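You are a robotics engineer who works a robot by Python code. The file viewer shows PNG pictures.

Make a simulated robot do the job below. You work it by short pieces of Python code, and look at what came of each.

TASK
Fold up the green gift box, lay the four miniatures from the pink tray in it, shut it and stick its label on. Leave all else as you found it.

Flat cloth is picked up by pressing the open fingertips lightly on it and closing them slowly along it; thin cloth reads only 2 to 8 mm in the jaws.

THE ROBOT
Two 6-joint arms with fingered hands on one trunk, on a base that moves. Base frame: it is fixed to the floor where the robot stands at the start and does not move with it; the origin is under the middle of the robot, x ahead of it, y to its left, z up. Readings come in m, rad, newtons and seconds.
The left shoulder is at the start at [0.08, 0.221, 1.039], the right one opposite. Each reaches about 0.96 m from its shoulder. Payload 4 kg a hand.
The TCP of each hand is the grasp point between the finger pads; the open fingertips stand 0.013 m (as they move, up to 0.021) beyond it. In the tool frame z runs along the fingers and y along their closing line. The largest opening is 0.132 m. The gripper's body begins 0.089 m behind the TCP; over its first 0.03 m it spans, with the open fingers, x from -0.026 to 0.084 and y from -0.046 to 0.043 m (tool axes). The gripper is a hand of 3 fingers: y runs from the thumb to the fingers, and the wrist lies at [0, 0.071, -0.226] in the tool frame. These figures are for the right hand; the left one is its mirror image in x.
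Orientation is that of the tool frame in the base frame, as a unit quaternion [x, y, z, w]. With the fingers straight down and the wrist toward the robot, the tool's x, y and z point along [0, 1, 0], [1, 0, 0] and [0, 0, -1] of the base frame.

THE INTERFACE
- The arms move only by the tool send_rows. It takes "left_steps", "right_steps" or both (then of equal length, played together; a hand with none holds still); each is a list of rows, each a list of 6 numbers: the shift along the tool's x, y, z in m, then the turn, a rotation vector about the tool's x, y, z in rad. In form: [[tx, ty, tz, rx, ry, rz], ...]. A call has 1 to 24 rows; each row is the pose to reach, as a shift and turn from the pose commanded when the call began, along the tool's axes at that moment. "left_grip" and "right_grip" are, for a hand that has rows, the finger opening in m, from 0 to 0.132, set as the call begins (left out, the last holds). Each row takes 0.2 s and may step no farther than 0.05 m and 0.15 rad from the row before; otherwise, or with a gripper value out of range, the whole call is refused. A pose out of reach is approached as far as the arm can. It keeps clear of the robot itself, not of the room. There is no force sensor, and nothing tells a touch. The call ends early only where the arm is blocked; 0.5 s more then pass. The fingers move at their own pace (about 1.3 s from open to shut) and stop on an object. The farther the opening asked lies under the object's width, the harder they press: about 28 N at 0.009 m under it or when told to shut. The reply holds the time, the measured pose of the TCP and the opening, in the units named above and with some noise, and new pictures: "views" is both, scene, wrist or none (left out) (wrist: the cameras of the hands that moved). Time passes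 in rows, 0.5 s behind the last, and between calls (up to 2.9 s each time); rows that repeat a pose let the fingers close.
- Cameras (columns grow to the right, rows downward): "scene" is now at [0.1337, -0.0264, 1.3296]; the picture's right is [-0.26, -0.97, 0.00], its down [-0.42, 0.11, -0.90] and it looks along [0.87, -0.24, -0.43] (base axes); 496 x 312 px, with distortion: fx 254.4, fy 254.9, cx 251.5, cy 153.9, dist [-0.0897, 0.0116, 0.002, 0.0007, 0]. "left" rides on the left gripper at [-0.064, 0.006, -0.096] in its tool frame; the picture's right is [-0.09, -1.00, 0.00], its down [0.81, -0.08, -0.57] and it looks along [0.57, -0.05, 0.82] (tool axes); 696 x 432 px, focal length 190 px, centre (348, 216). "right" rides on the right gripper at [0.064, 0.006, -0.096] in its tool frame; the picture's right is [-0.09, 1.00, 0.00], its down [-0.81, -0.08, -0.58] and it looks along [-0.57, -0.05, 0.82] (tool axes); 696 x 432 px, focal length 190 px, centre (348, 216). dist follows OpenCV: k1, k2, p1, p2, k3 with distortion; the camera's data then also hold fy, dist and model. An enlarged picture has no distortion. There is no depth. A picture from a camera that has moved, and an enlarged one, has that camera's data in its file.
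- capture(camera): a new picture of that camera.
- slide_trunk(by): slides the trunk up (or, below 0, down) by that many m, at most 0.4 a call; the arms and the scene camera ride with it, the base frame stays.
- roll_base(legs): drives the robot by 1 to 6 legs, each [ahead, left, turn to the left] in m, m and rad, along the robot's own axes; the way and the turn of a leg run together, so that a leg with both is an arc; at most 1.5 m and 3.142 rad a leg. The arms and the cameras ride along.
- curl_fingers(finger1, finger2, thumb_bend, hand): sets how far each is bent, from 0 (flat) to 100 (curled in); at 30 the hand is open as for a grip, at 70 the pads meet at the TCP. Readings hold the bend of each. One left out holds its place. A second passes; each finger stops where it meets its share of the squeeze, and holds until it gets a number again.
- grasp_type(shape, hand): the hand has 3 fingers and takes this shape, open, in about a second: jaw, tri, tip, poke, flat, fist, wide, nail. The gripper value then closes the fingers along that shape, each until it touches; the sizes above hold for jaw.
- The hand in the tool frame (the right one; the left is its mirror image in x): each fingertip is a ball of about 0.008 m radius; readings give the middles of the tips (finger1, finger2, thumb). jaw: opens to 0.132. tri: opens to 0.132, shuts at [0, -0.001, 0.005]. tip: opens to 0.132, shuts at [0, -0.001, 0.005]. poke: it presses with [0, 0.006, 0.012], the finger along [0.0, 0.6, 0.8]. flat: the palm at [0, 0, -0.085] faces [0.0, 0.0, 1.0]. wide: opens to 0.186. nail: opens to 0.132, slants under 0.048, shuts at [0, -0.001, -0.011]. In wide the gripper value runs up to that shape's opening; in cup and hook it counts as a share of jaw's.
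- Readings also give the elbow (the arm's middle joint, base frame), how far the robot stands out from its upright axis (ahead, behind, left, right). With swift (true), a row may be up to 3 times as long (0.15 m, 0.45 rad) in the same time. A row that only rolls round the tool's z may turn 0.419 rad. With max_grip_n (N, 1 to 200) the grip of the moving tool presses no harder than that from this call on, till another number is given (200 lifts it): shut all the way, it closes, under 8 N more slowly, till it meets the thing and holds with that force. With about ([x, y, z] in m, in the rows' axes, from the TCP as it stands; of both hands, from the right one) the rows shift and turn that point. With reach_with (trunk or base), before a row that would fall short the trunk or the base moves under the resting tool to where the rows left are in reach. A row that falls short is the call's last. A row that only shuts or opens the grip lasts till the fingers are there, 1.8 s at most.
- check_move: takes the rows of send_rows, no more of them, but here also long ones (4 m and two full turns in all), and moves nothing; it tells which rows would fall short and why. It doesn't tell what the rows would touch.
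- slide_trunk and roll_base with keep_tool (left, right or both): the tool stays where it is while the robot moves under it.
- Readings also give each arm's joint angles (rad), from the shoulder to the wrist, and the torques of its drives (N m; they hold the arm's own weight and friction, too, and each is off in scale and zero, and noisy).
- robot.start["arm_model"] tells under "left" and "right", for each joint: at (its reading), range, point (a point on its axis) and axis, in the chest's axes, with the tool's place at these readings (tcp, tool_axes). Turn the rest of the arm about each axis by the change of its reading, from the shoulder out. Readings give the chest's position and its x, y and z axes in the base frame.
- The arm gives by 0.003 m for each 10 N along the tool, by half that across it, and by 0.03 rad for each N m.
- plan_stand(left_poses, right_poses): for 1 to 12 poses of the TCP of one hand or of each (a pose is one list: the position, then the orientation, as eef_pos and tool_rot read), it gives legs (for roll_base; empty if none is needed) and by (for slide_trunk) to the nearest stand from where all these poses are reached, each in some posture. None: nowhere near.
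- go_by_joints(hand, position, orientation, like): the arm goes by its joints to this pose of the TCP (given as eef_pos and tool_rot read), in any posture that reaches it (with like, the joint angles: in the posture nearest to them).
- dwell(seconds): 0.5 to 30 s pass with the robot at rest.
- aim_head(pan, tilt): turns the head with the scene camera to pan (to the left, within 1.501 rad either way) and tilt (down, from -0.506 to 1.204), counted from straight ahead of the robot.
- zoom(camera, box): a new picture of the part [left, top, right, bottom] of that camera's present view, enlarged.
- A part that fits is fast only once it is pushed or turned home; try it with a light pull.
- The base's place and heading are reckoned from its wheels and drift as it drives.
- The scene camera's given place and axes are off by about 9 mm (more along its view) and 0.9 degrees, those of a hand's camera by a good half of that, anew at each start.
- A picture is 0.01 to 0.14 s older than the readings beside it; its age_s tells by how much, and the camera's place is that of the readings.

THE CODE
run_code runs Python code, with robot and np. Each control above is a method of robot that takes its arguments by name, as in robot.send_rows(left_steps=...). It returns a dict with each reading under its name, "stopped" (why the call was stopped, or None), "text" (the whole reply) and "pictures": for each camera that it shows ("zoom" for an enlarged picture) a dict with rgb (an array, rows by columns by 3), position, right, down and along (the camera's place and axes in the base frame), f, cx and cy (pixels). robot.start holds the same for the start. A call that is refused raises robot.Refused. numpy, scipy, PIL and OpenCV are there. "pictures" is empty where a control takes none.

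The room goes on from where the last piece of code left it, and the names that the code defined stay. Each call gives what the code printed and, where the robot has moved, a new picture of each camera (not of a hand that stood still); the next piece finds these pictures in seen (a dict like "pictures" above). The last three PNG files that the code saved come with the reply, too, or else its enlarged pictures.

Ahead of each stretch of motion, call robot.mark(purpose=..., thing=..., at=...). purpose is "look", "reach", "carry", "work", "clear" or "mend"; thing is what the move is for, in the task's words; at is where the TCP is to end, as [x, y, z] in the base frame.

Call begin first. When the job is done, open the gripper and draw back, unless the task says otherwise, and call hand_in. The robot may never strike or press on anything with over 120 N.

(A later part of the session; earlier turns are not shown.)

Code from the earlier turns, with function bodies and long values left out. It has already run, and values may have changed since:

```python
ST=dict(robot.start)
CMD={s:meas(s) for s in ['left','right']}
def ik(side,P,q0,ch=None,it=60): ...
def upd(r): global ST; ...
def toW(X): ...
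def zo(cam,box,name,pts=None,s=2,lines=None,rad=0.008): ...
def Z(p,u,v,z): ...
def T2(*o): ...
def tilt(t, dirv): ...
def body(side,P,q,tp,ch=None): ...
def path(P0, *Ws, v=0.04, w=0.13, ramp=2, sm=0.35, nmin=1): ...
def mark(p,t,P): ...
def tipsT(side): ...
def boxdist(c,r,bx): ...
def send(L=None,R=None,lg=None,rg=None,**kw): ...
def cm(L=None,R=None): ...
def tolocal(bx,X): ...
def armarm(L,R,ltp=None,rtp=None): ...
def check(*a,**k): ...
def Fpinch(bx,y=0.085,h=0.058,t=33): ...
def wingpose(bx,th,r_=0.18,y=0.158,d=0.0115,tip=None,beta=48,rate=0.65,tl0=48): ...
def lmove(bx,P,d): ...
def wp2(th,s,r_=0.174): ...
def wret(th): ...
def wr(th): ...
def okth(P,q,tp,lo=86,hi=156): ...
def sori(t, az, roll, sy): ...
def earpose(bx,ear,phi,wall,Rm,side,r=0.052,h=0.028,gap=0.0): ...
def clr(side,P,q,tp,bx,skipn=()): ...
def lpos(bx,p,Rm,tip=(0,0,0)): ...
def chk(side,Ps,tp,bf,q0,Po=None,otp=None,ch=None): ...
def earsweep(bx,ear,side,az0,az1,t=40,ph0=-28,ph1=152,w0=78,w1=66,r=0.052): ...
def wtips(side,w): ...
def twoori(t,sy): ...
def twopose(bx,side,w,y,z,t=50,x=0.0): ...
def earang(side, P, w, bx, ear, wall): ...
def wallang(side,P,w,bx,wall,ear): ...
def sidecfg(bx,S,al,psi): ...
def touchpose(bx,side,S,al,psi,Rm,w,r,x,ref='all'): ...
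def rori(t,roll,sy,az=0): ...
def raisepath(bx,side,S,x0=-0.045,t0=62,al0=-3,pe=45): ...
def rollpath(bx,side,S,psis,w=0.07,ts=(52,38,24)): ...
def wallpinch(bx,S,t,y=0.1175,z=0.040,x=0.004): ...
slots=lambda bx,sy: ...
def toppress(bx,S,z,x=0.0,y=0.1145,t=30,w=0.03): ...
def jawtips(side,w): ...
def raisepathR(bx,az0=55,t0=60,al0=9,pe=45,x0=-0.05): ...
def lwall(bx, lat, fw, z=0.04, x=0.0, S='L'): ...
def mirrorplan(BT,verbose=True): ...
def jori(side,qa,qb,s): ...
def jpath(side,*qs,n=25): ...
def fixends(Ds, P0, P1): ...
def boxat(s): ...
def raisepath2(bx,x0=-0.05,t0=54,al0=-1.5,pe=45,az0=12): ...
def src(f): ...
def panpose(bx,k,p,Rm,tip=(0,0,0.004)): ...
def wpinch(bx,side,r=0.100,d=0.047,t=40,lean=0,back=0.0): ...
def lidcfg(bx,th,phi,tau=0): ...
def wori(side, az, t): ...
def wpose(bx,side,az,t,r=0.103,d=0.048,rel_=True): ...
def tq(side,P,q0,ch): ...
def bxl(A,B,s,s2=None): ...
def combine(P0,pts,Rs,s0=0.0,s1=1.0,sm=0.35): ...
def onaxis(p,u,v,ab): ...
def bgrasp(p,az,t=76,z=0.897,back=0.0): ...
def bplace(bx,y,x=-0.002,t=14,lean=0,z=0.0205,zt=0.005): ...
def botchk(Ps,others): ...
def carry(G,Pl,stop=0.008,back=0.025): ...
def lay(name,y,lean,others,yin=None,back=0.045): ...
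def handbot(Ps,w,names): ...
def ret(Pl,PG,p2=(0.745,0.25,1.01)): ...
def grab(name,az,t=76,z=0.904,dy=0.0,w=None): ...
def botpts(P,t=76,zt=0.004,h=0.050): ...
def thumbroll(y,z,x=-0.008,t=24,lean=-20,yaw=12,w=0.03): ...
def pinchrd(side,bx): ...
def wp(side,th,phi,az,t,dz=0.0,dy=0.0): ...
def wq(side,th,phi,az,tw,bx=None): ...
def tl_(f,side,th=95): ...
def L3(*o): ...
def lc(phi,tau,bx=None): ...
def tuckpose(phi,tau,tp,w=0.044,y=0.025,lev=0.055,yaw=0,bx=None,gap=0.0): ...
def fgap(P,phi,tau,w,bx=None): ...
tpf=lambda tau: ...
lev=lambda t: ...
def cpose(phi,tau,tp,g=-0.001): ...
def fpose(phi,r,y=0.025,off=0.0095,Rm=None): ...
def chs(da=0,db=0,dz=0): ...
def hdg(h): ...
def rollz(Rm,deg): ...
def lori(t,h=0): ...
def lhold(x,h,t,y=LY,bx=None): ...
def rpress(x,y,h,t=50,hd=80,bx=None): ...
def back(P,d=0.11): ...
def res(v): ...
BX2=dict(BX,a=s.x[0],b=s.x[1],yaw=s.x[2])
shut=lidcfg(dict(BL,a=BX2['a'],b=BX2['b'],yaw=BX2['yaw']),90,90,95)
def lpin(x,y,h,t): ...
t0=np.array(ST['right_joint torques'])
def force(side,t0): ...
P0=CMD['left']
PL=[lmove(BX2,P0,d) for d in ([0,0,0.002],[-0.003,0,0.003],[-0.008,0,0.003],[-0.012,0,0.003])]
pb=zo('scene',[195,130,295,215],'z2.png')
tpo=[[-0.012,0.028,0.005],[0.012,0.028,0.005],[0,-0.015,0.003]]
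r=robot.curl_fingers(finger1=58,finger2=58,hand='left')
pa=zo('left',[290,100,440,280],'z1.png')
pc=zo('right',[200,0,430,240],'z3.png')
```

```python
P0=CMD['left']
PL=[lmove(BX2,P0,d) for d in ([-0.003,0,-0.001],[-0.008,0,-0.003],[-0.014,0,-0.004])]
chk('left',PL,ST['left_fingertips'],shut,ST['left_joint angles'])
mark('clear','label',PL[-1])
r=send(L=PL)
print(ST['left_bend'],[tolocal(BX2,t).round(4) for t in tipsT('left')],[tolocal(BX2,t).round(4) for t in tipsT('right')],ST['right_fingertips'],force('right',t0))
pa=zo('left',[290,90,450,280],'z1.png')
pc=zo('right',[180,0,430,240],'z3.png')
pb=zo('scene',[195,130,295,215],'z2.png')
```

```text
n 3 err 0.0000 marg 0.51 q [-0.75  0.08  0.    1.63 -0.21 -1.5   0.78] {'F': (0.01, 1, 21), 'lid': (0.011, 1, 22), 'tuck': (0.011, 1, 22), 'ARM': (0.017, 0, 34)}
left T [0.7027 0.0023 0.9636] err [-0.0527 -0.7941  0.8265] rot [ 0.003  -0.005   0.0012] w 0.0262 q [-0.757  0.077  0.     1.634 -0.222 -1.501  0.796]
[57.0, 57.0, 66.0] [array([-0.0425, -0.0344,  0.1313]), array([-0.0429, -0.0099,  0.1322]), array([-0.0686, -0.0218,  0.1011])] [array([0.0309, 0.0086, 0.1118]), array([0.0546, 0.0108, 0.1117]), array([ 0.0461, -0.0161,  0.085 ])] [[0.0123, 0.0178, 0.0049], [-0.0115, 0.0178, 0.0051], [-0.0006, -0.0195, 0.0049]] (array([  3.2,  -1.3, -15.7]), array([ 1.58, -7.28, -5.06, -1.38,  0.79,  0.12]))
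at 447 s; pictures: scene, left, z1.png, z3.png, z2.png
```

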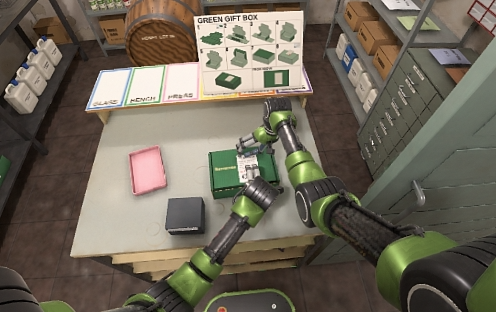

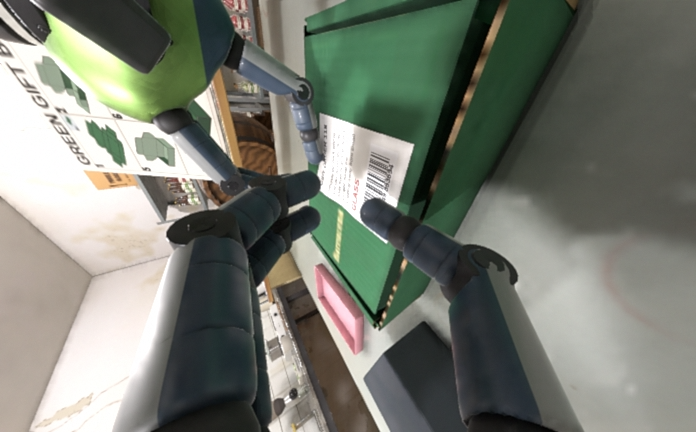

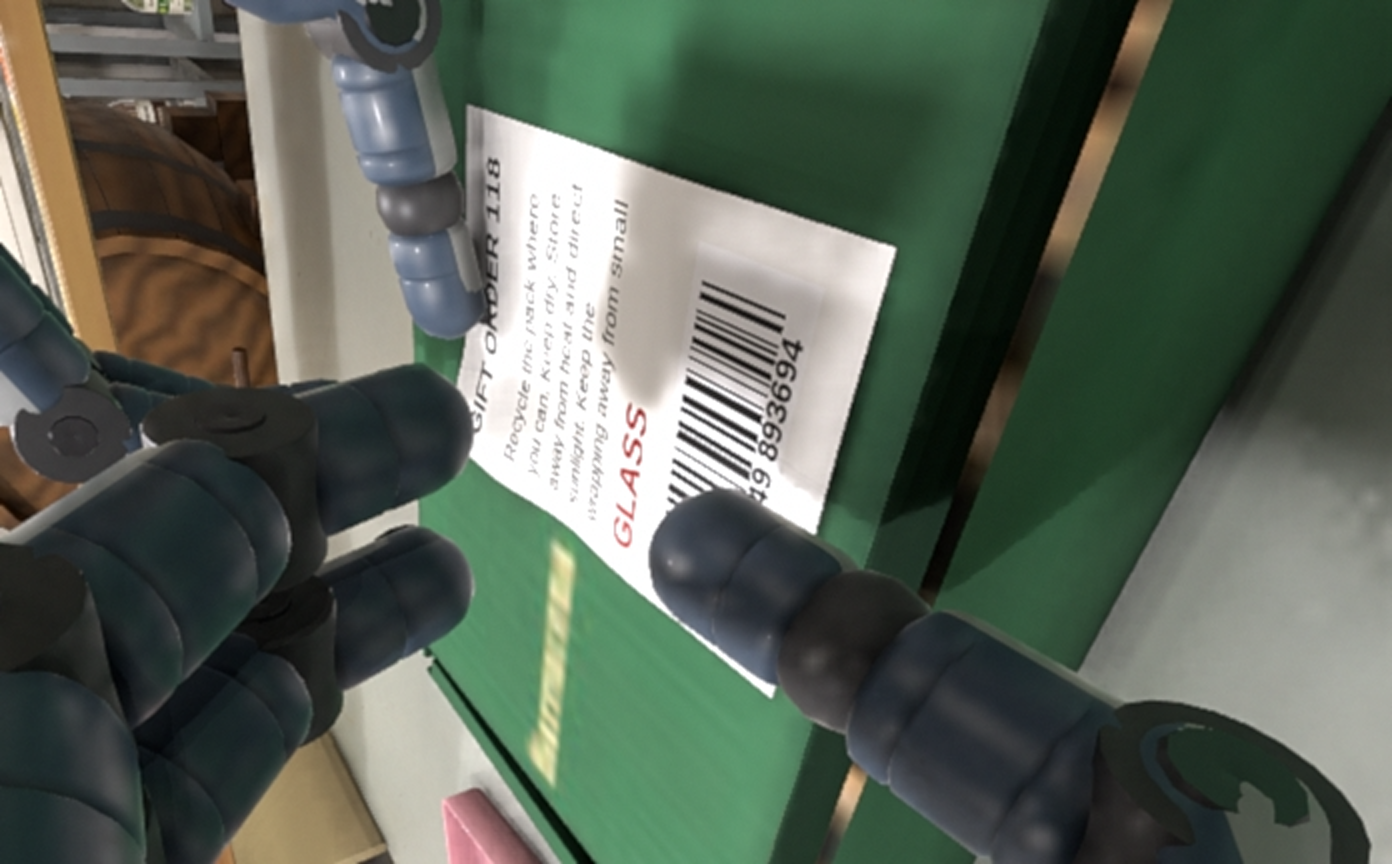

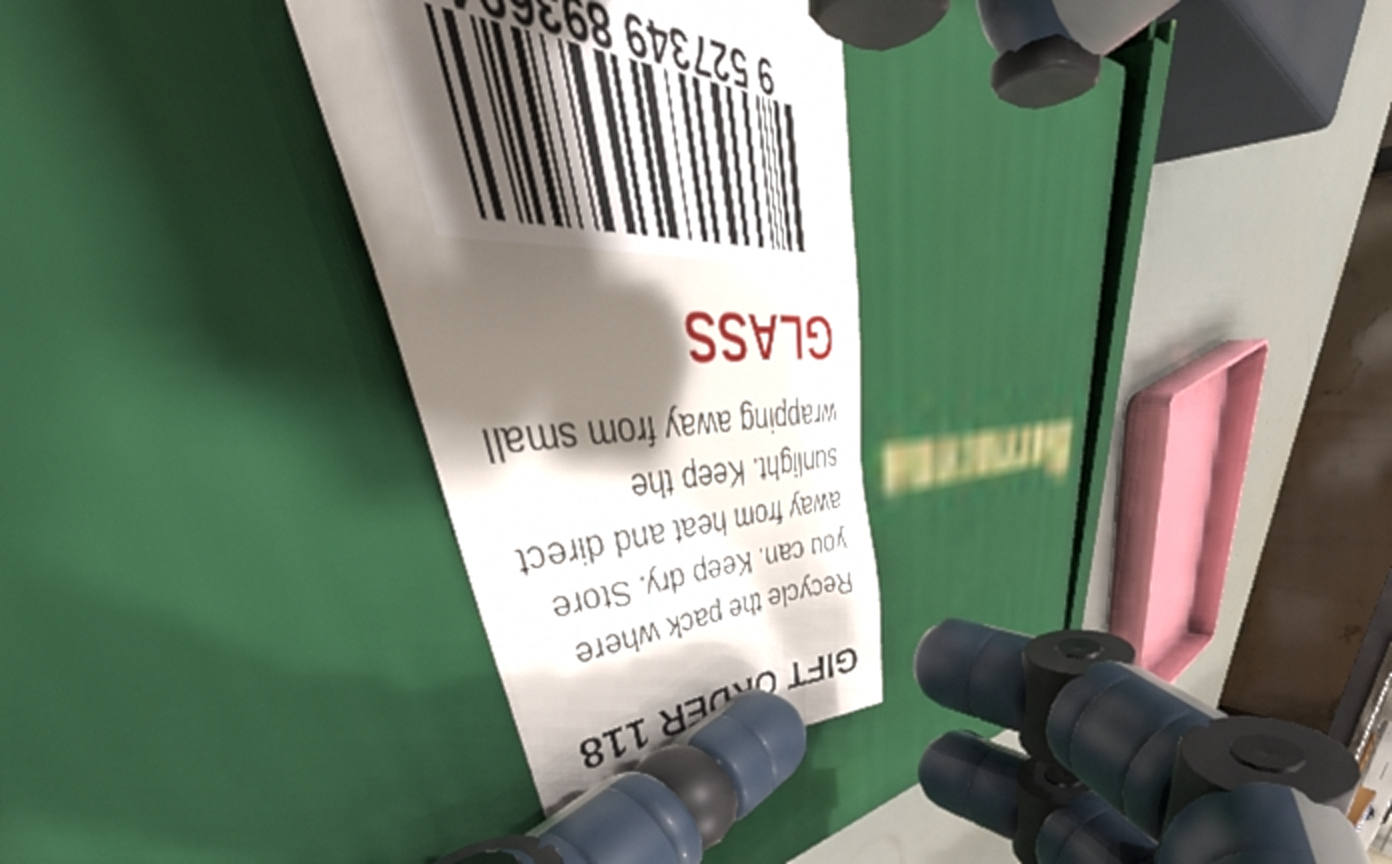

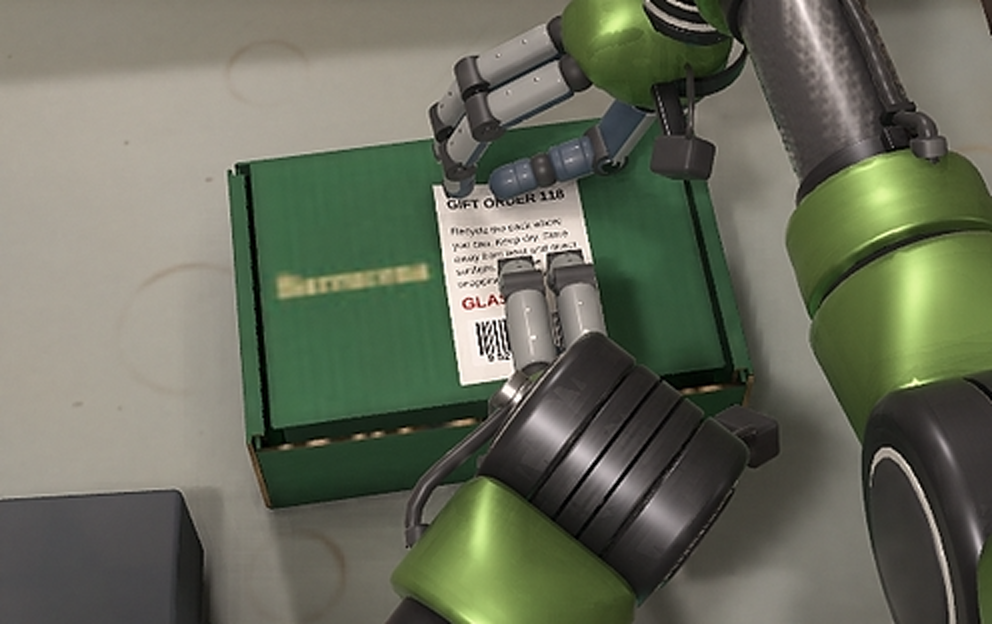

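```python
def hw(x): return -0.0045-0.042*(0.046-x)
def wp(x,y,t=41,hd=92,dh=0): return rpress(x,y,hw(x)+dh,t,hd)
for x in (0.047,-0.056):
    for y in (-0.051,0.013):
        P=wp(x,y);q,e=ik('right',P,ST['right_joint angles']);c,r_=body('right',P,q,ST['right_fingertips']);d=boxdist(c,r_,shut)
        print(x,y,q.round(2),round(e,4),{k:(round(float(v[:21].min()),3)) for k,v in d.items() if v[:21].min()<0.012})
P0=CMD['left']
W1=lmove(BX2,P0,[-0.03,0.015,0.02]);W2=(toW([0.635,0.13,1.015]),tilt(60,hdg(0)))
PL=path(P0,W1,W2,v=0.03,ramp=1)
PR=[CMD['right']]*2+path(CMD['right'],wp(0.032,-0.011,43,93),wp(0.008,-0.008),v=0.008,ramp=1)
print(len(PL),len(PR))
chk('left',PL,ST['left_fingertips'],shut,ST['left_joint angles'])
chk('right',PR,ST['right_fingertips'],shut,ST['right_joint angles'],Po=PL[2])
if cm(L=PL,R=PR):
    mark('work','press the label on',PR[-1])
    r=send(L=PL,R=PR)
    print([tolocal(BX2,t).round(4) for t in tipsT('right')],ST['right_fingertips'],force('right',t0))
    pc=zo('right',[180,60,430,330],'z3.png')
    pb=zo('scene',[195,130,295,215],'z2.png')
```

```text
0.047 -0.051 [-0.11  0.57  0.    0.99  0.02 -1.56 -1.56] 0.0 {'lid': 0.004, 'wR': 0.009, 'Rs': 0.008, 'Ri': 0.008}
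0.047 0.013 [-0.22  0.59  0.    0.95  0.02 -1.54 -1.45] 0.0 {'lid': 0.004}
-0.056 -0.051 [-0.12  0.25  0.    1.47  0.02 -1.72 -1.55] 0.0 {'lid': -0.001, 'wR': 0.006, 'tuck': 0.01, 'R': 0.011, 'Rs': 0.005, 'Ri': 0.005}
-0.056 0.013 [-0.25  0.27  0.    1.44  0.02 -1.71 -1.41] 0.0 {'lid': -0.001, 'tuck': 0.01}
7 8
n 7 err 0.0000 marg 0.43 q [-0.59 -0.29  0.    2.13 -0.19 -1.55  0.57] {'F': (0.018, 0, 22), 'ARM': (0.024, 0, 34)}
n 8 err 0.0000 marg 0.38 q [-0.19  0.45  0.    1.18  0.02 -1.63 -1.48] {'lid': (-0.01, 7, 23), 'ARM': (0.036, 4, 45)}
CM: every row is in reach
left T [0.6354 0.1304 1.0147] err [ 0.4233  0.439  -0.3   ] rot [-0.0019 -0.0031 -0.0013] w 0.0262 q [-0.588 -0.297  0.     2.135 -0.194 -1.541  0.572]
right T [0.7774 0.0308 0.9544] err [ 5.7925 -0.9638  6.1152] rot [-0.0032 -0.0109  0.0042] w 0.0193 q [-0.188  0.449  0.     1.201  0.016 -1.635 -1.482]
[array([0.0003, 0.0186, 0.1088]), array([0.0241, 0.0196, 0.1089]), array([ 0.0138, -0.0102,  0.0844])] [[0.0123, 0.0178, 0.0049], [-0.0115, 0.0178, 0.0051], [0.0002, -0.0204, 0.0043]] (array([ -7.8,  -0.4, -11.5]), array([ -1.19, -10.71,  -5.76,  -0.48,  -1.7 ,  -0.7 ]))
at 449 s; pictures: scene, right, left, z3.png, z2.png
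```

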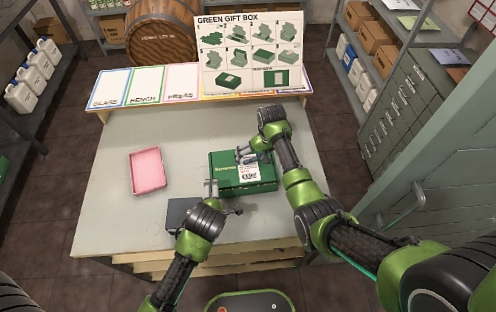

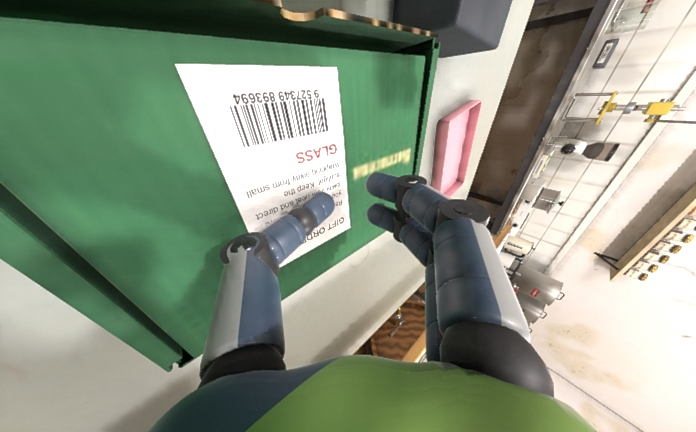

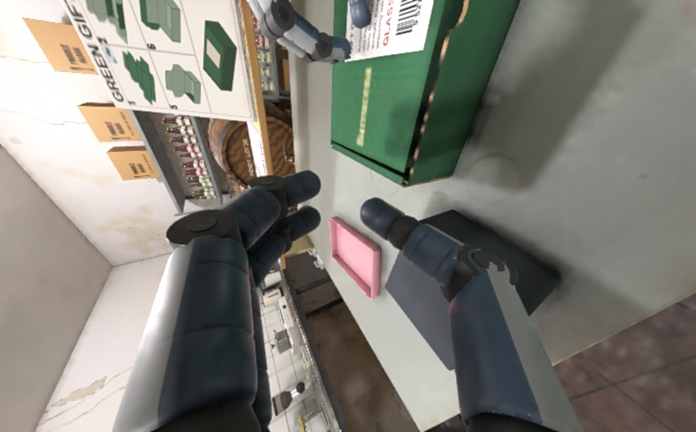

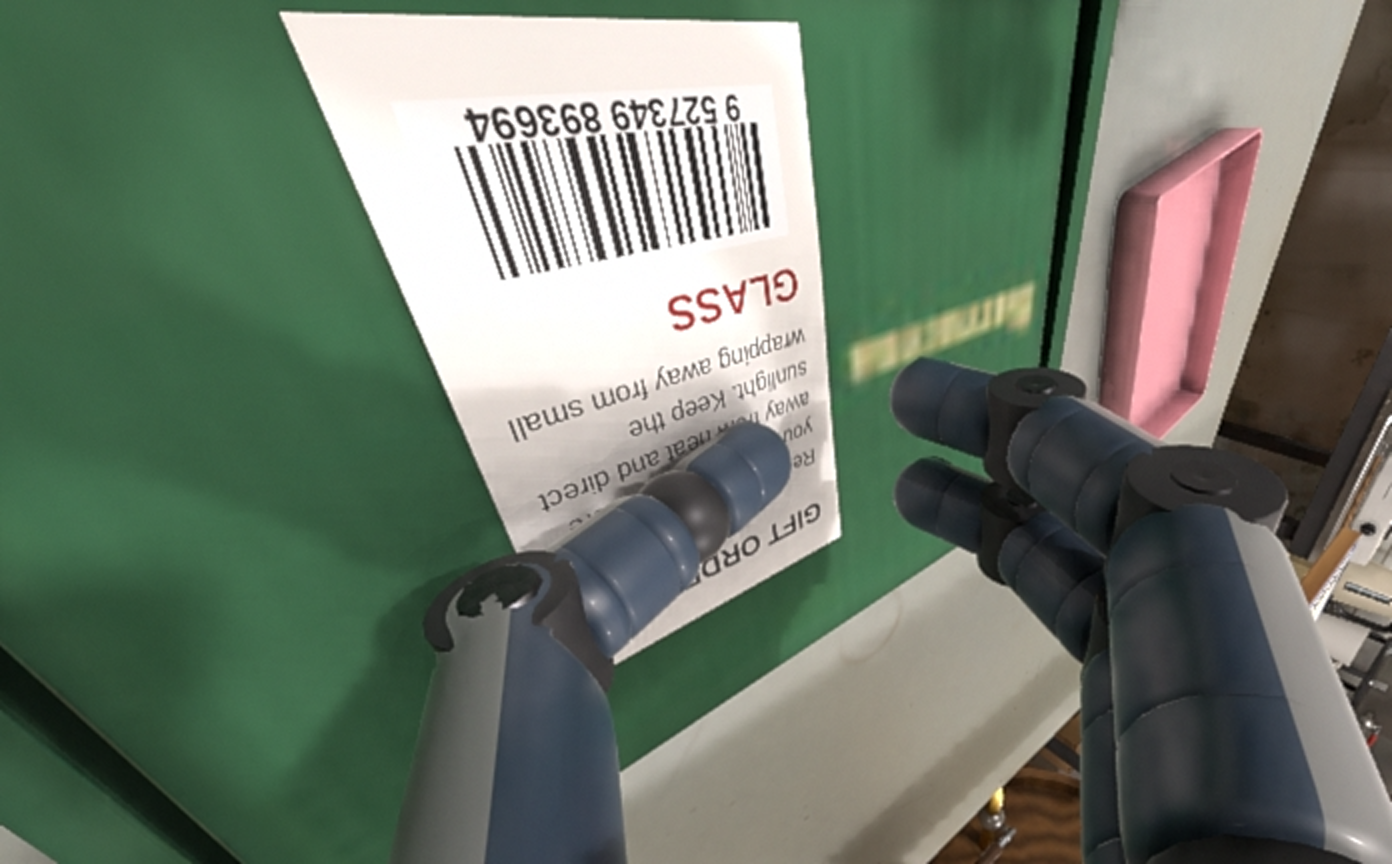

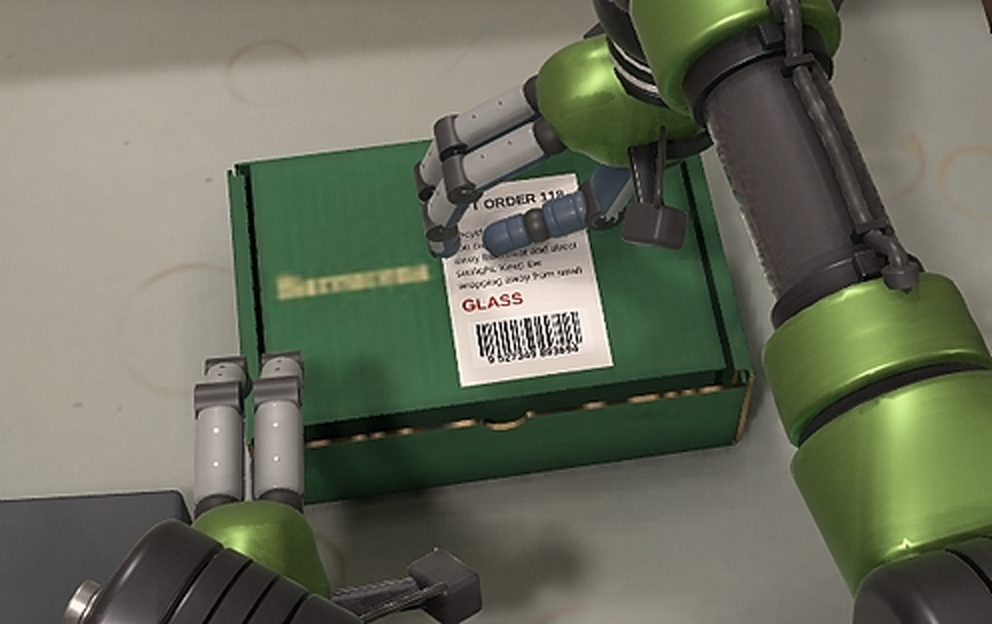

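```python
for u,v,z in ((461,386,0.0745),(612,366,0.0745),(577,174,0.0775)): print(tolocal(BX2,Z(pb,u,v,BX2['z']+z)).round(4))
def hw(x): return -0.0037-0.035*(0.046-x)
PR=path(CMD['right'],wp(-0.058,-0.008),wp(-0.056,0.0125),wp(0.048,0.0125),wp(0.047,-0.020),v=0.0125,ramp=1,sm=0.12)
Pend=(toW([0.60,0.235,1.07]),tilt(62,hdg(0)))
PL=path(CMD['left'],Pend,v=0.025,ramp=2)
print(len(PL),len(PR))
chk('left',PL,jawtips('left',0.08),shut,ST['left_joint angles'])
chk('right',PR,ST['right_fingertips'],shut,ST['right_joint angles'],Po=PL[2],otp=jawtips('left',0.08))
if cm(L=PL,R=PR):
    mark('work','press the label on',PR[-1])
    r=send(L=PL,R=PR,lg=0.08)
    print([tolocal(BX2,t).round(4) for t in tipsT('right')],ST['right_fingertips'],force('right',t0))
    pc=zo('right',[180,0,430,270],'z3.png')
    pb=zo('scene',[195,130,295,215],'z2.png')
```

```text
[-0.0635  0.0202  0.0745]
[-0.0641 -0.0551  0.0745]
[ 0.0493 -0.0568  0.0775]
7 19
n 7 err 0.0000 marg 0.15 q [-0.23 -0.5   0.    2.42 -0.09 -1.54  0.22] {'ARM': (0.119, 0, 7)}
n 19 err 0.0000 marg 0.29 q [-0.16  0.58  0.    0.98  0.02 -1.55 -1.51] {'F': (0.018, 5, 23), 'lid': (-0.01, 0, 23), 'tuck': (0.004, 5, 23), 'ARM': (0.115, 7, 3)}
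CM: every row is in reach
left T [0.5992 0.2366 1.0692] err [-0.7853  1.5985 -0.8   ] rot [-0.0044 -0.0016  0.0028] w 0.0788 q [-0.237 -0.51   0.     2.423 -0.089 -1.534  0.229]
right T [0.8137 0.0248 0.9553] err [2.4343 2.8396 4.5842] rot [ 0.0057 -0.0035  0.0052] w 0.0201 q [-0.161  0.579  0.     0.983  0.023 -1.557 -1.511]
[array([0.0362, 0.0105, 0.11  ]), array([0.06  , 0.0116, 0.1099]), array([ 0.0494, -0.0174,  0.0862])] [[0.0123, 0.0178, 0.0049], [-0.0115, 0.0178, 0.0051], [0.0003, -0.0192, 0.004]] (array([-0.1, -5.1, -9.6]), array([ 3.09, -5.98, -4.02, -1.38, -0.24, -0.09]))
at 454 s; pictures: scene, right, left, z3.png, z2.png
```

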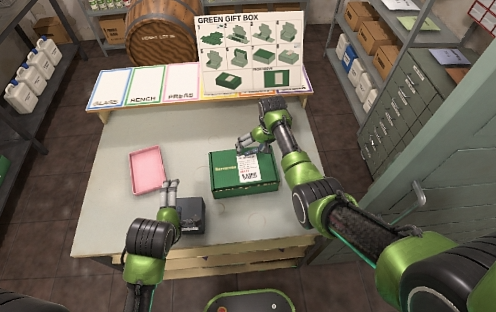

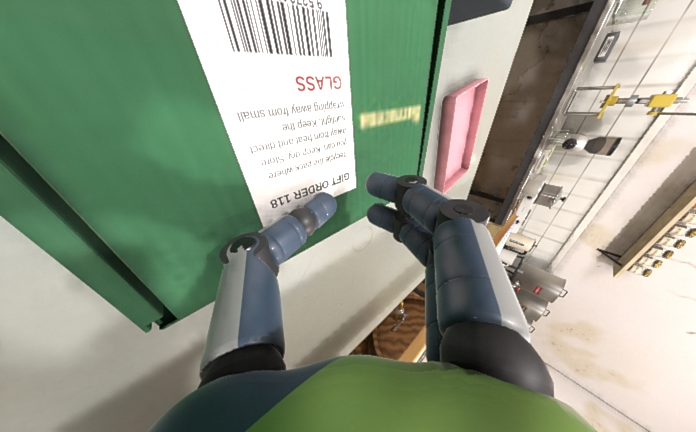

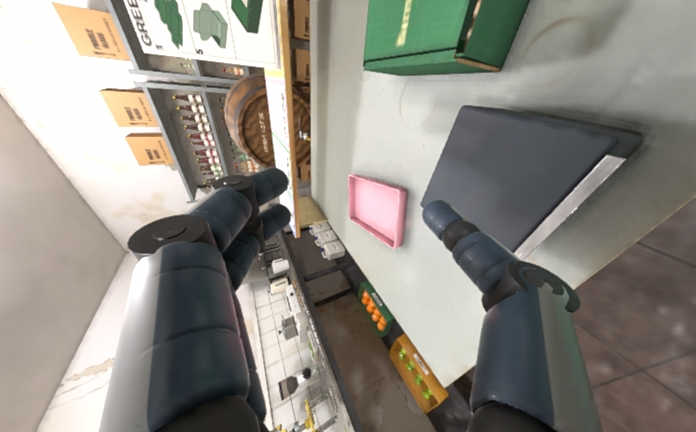

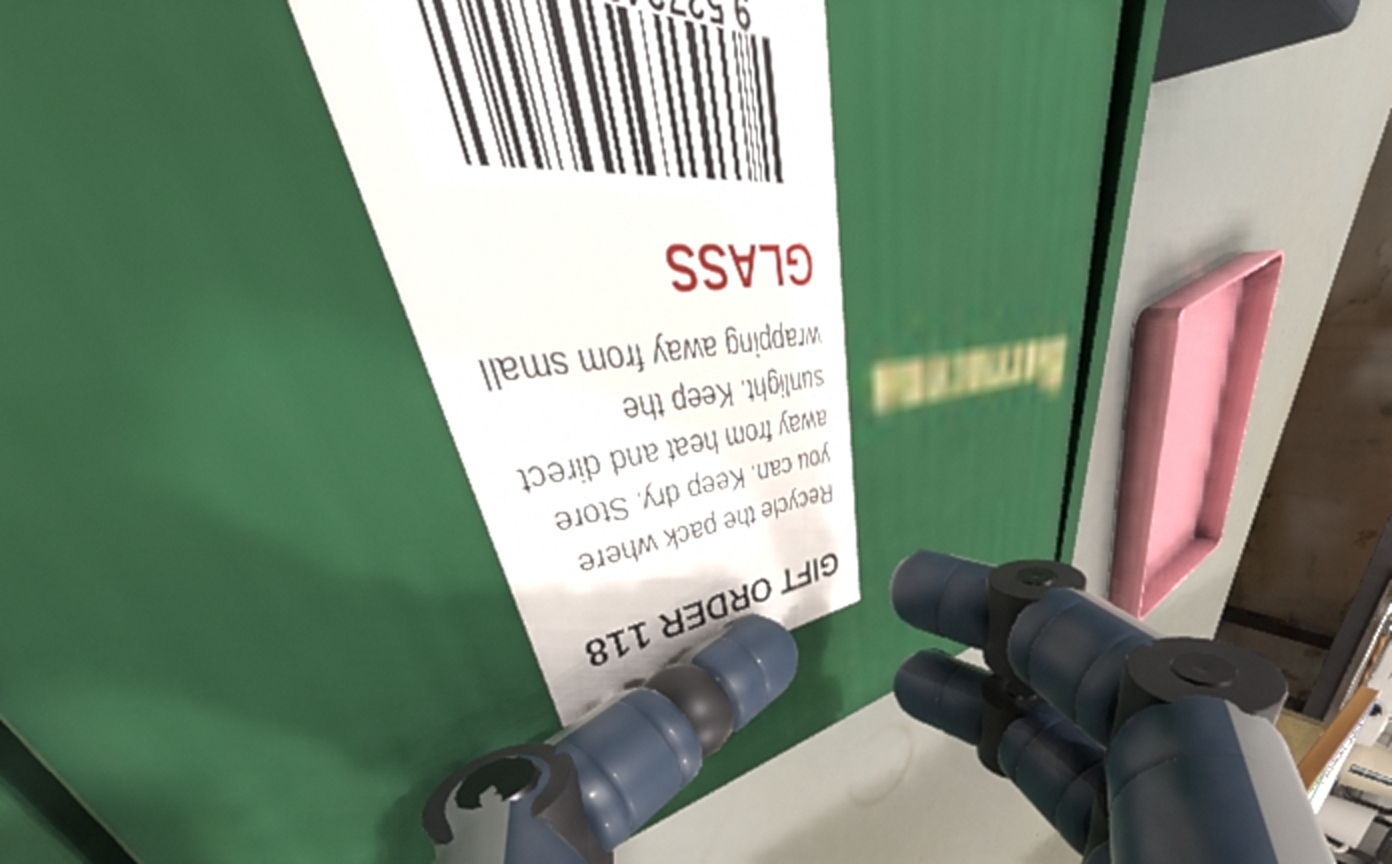

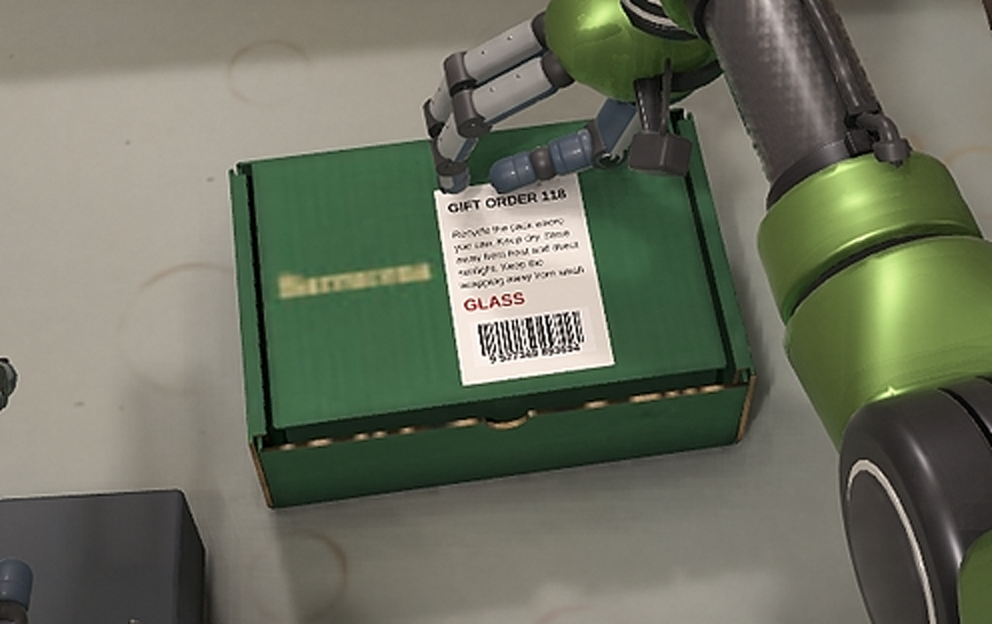

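```python
PR=path(CMD['right'],wp(0.041,-0.053),wp(-0.060,-0.051),wp(-0.057,-0.029),wp(0.040,-0.029),v=0.0125,ramp=1,sm=0.12)
print(len(PR))
chk('right',PR,ST['right_fingertips'],shut,ST['right_joint angles'])
if cm(R=PR):
    mark('work','press the label on',PR[-1])
    r=send(R=PR)
    print([tolocal(BX2,t).round(4) for t in tipsT('right')],ST['right_fingertips'],force('right',t0))
    pc=zo('right',[180,0,430,270],'z3.png')
    pb=zo('scene',[195,130,295,215],'z2.png')
```

```text
21
n 21 err 0.0000 marg 0.29 q [-0.15  0.55  0.    1.02  0.02 -1.57 -1.52] {'F': (0.017, 11, 23), 'eFR': (0.013, 9, 19), 'eBR': (0.017, 3, 19), 'lid': (-0.01, 9, 23), 'wR': (0.006, 8, 19), 'tuck': (0.004, 11, 23), 'R': (0.011, 9, 19), 'Rs': (0.005, 7, 19), 'Ri': (0.005, 7, 19), 'ARM': (0.216, 0, 45)}
CM: every row is in reach
right T [0.805  0.0139 0.9551] err [0.2263 1.3193 4.6292] rot [-0.0002  0.0022  0.0029] w 0.019 q [-0.147  0.552  0.     1.031  0.019 -1.583 -1.525]
[array([0.027 , 0.0002, 0.1097]), array([0.0508, 0.0012, 0.1095]), array([ 0.04  , -0.0279,  0.0861])] [[0.0123, 0.0178, 0.0049], [-0.0115, 0.0178, 0.0051], [0.0003, -0.0192, 0.004]] (array([  6.1,  -0.1, -12. ]), array([ 1.23, -3.62, -2.8 , -0.98,  1.31,  0.53]))
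at 458 s; pictures: scene, right, z3.png, z2.png
```

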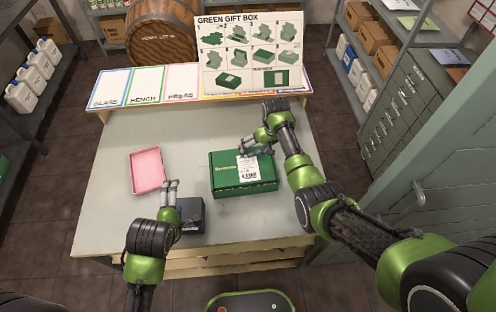

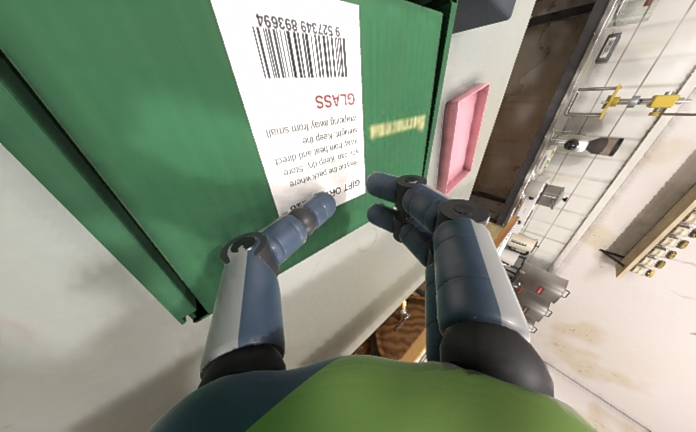

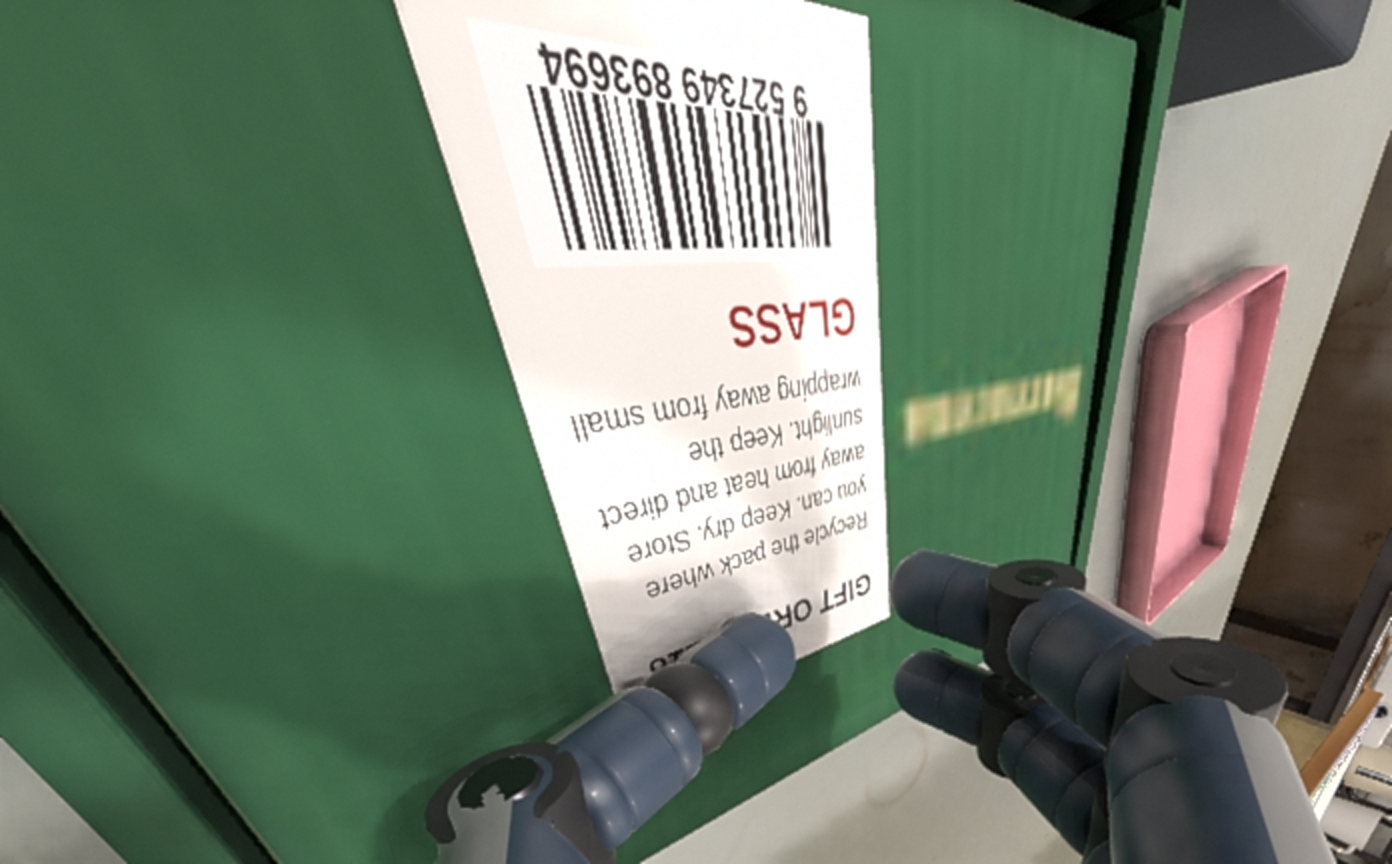

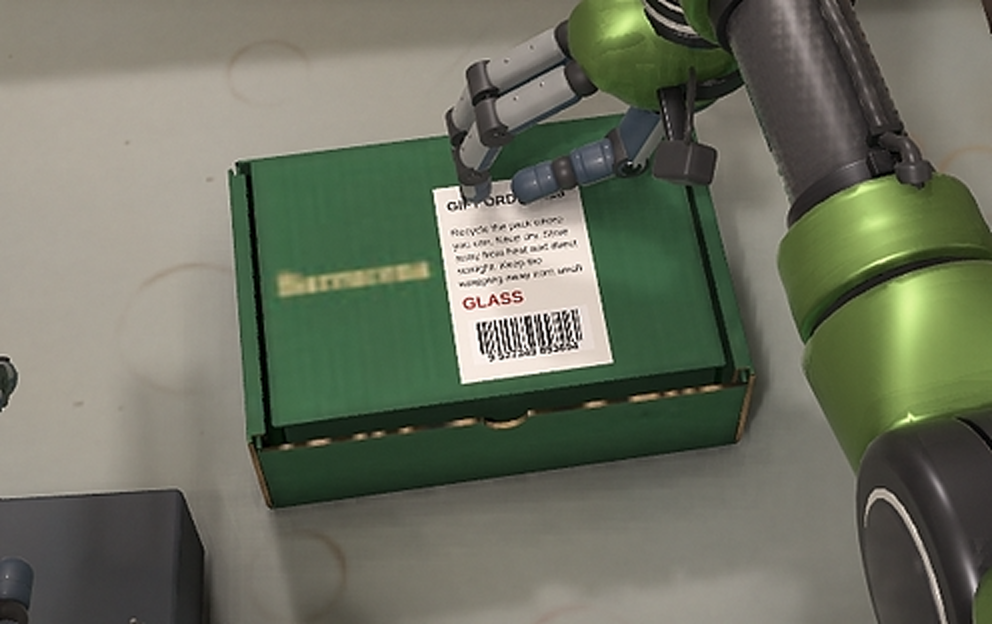

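```python
P0=CMD['right']
W1=lmove(BX2,P0,[0,-0.004,0.035]);W2=rpress(0.0,-0.125,0.075,46,72)
PR=path(P0,W1,W2,v=0.028,ramp=2)
chk('right',PR,ST['right_fingertips'],shut,ST['right_joint angles'])
if cm(R=PR):
    mark('clear','green gift box',PR[-1])
    r=send(R=PR)
    pc=zo('right',[200,40,440,260],'z3.png')
    pb=zo('scene',[195,130,295,215],'z2.png')
    pa=zo('left',[340,0,560,110],'z1.png')
```

```text
n 8 err 0.0000 marg 0.13 q [ 0.06  0.34  0.    1.55  0.11 -1.87 -1.35] {'lid': (0.001, 0, 23), 'ARM': (0.218, 0, 45)}
CM: every row is in reach
right T [ 0.7749 -0.0849  1.0312] err [0.9326 2.3436 0.8571] rot [-0.0004 -0.0031  0.0024] w 0.0193 q [ 0.065  0.337  0.     1.567  0.11  -1.878 -1.351]
at 460 s; pictures: scene, right, z3.png, z2.png, z1.png
```

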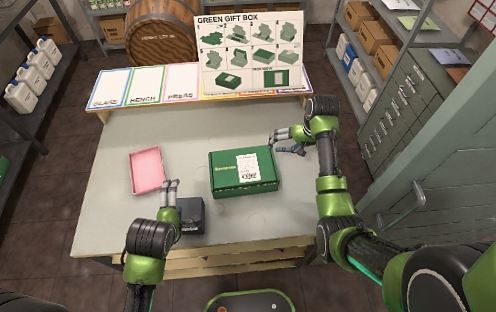

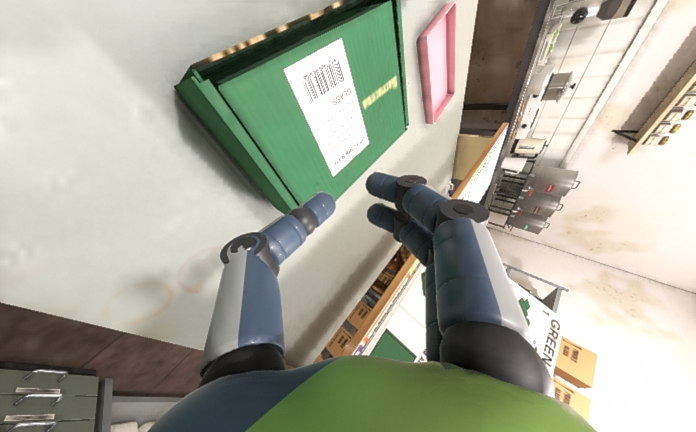

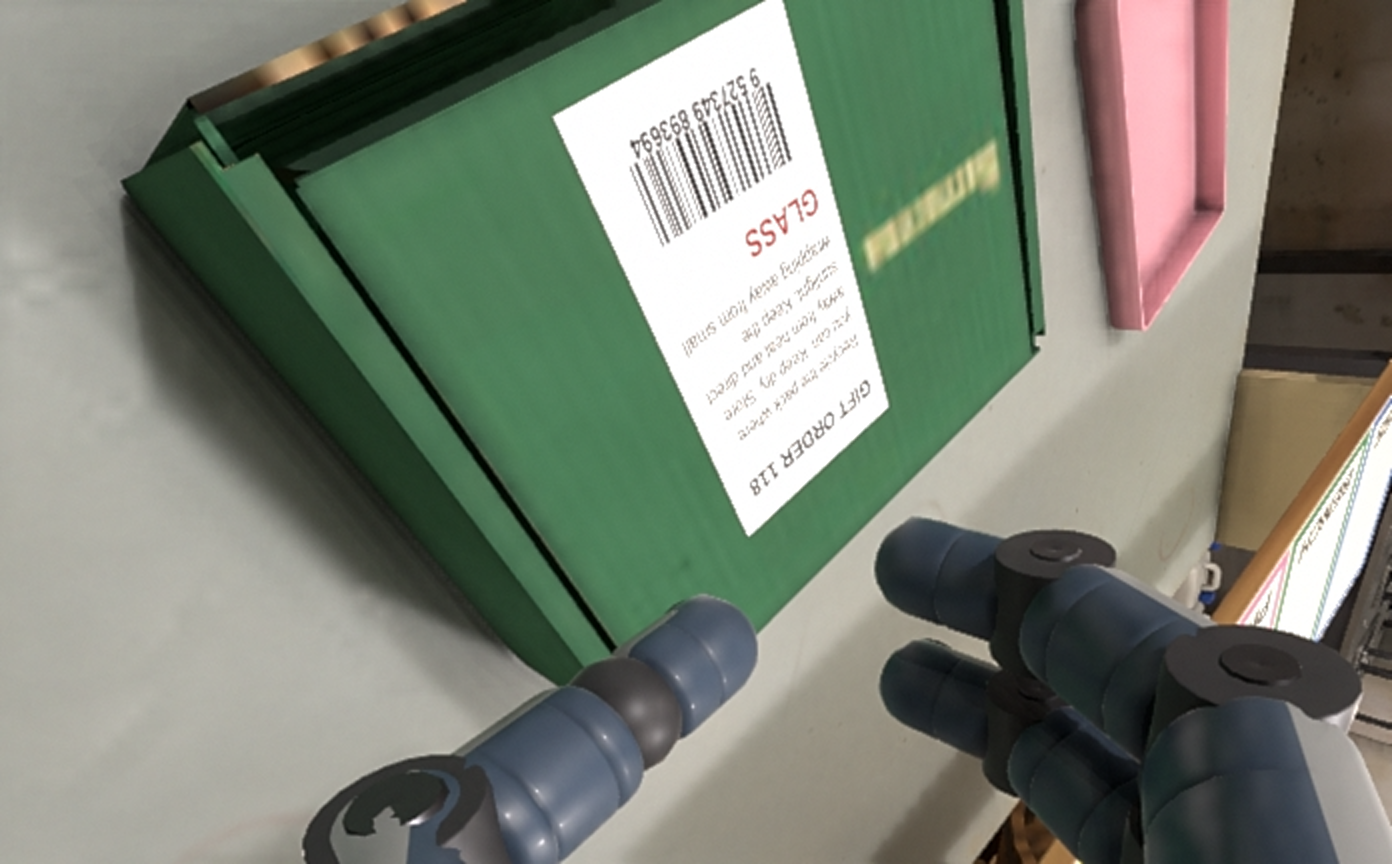

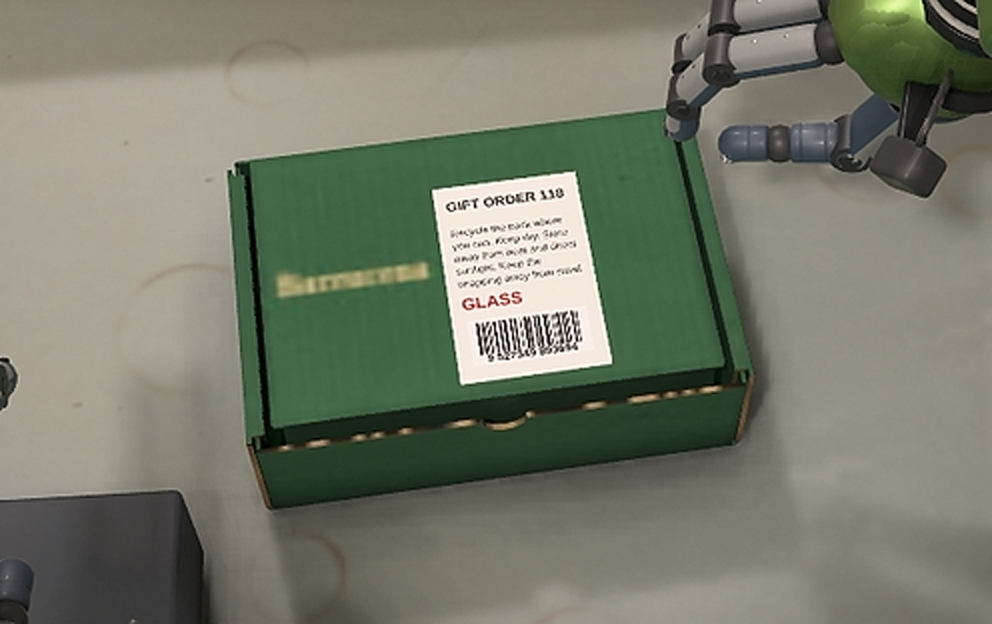

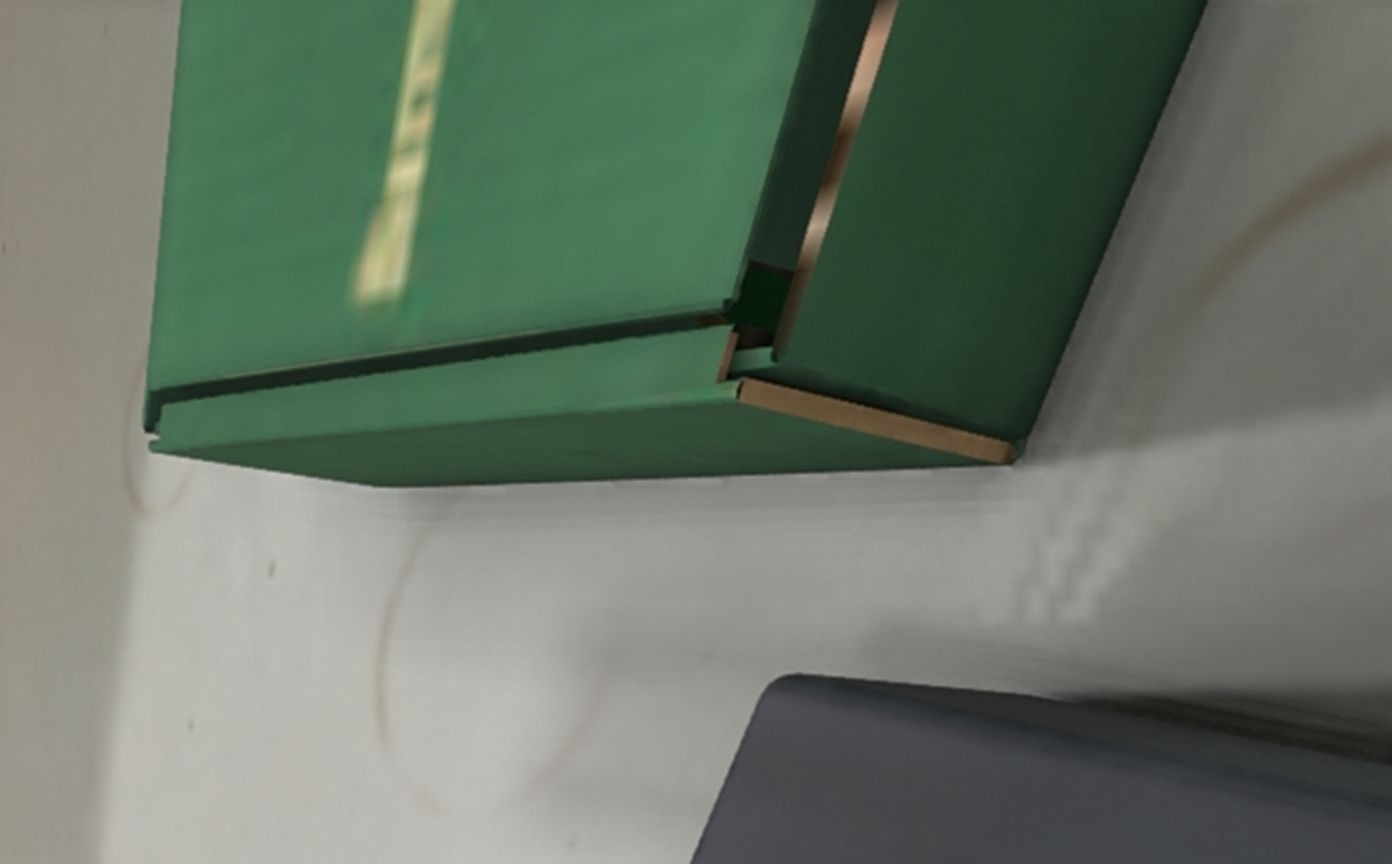

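```python
Pend=(toW([0.645,-0.125,1.08]),tilt(62,hdg(35)))
PR=path(CMD['right'],Pend,v=0.03,ramp=2)
chk('right',PR,jawtips('right',0.08),shut,ST['right_joint angles'])
if cm(R=PR):
    mark('clear','green gift box',PR[-1])
    r=send(R=PR,rg=0.08)
    pc=zo('right',[230,20,430,210],'z3.png')
    pb=zo('scene',[195,130,295,215],'z2.png')
    pa=zo('scene',[60,70,360,270],'z1.png')
    for u,v,z in ((461,384,0.0745),(611,364,0.0745),(577,172,0.0775),(431,189,0.0775)): print(tolocal(BX2,Z(pb,u,v,BX2['z']+z)).round(4))
```

```text
n 8 err 0.0000 marg 0.11 q [ 0.21 -0.26  0.    2.28  0.28 -1.75 -0.74] {'ARM': (0.25, 7, 29)}
CM: every row is in reach
right T [ 0.6463 -0.1248  1.0804] err [1.3168 0.1596 0.4   ] rot [ 0.0021 -0.0018  0.0052] w 0.0813 q [ 0.218 -0.253  0.     2.281  0.29  -1.754 -0.745]
[-0.063   0.0202  0.0745]
[-0.0636 -0.0547  0.0745]
[ 0.05   -0.0569  0.0775]
[0.0513 0.0206 0.0775]
at 463 s; pictures: scene, right, z3.png, z2.png, z1.png
```

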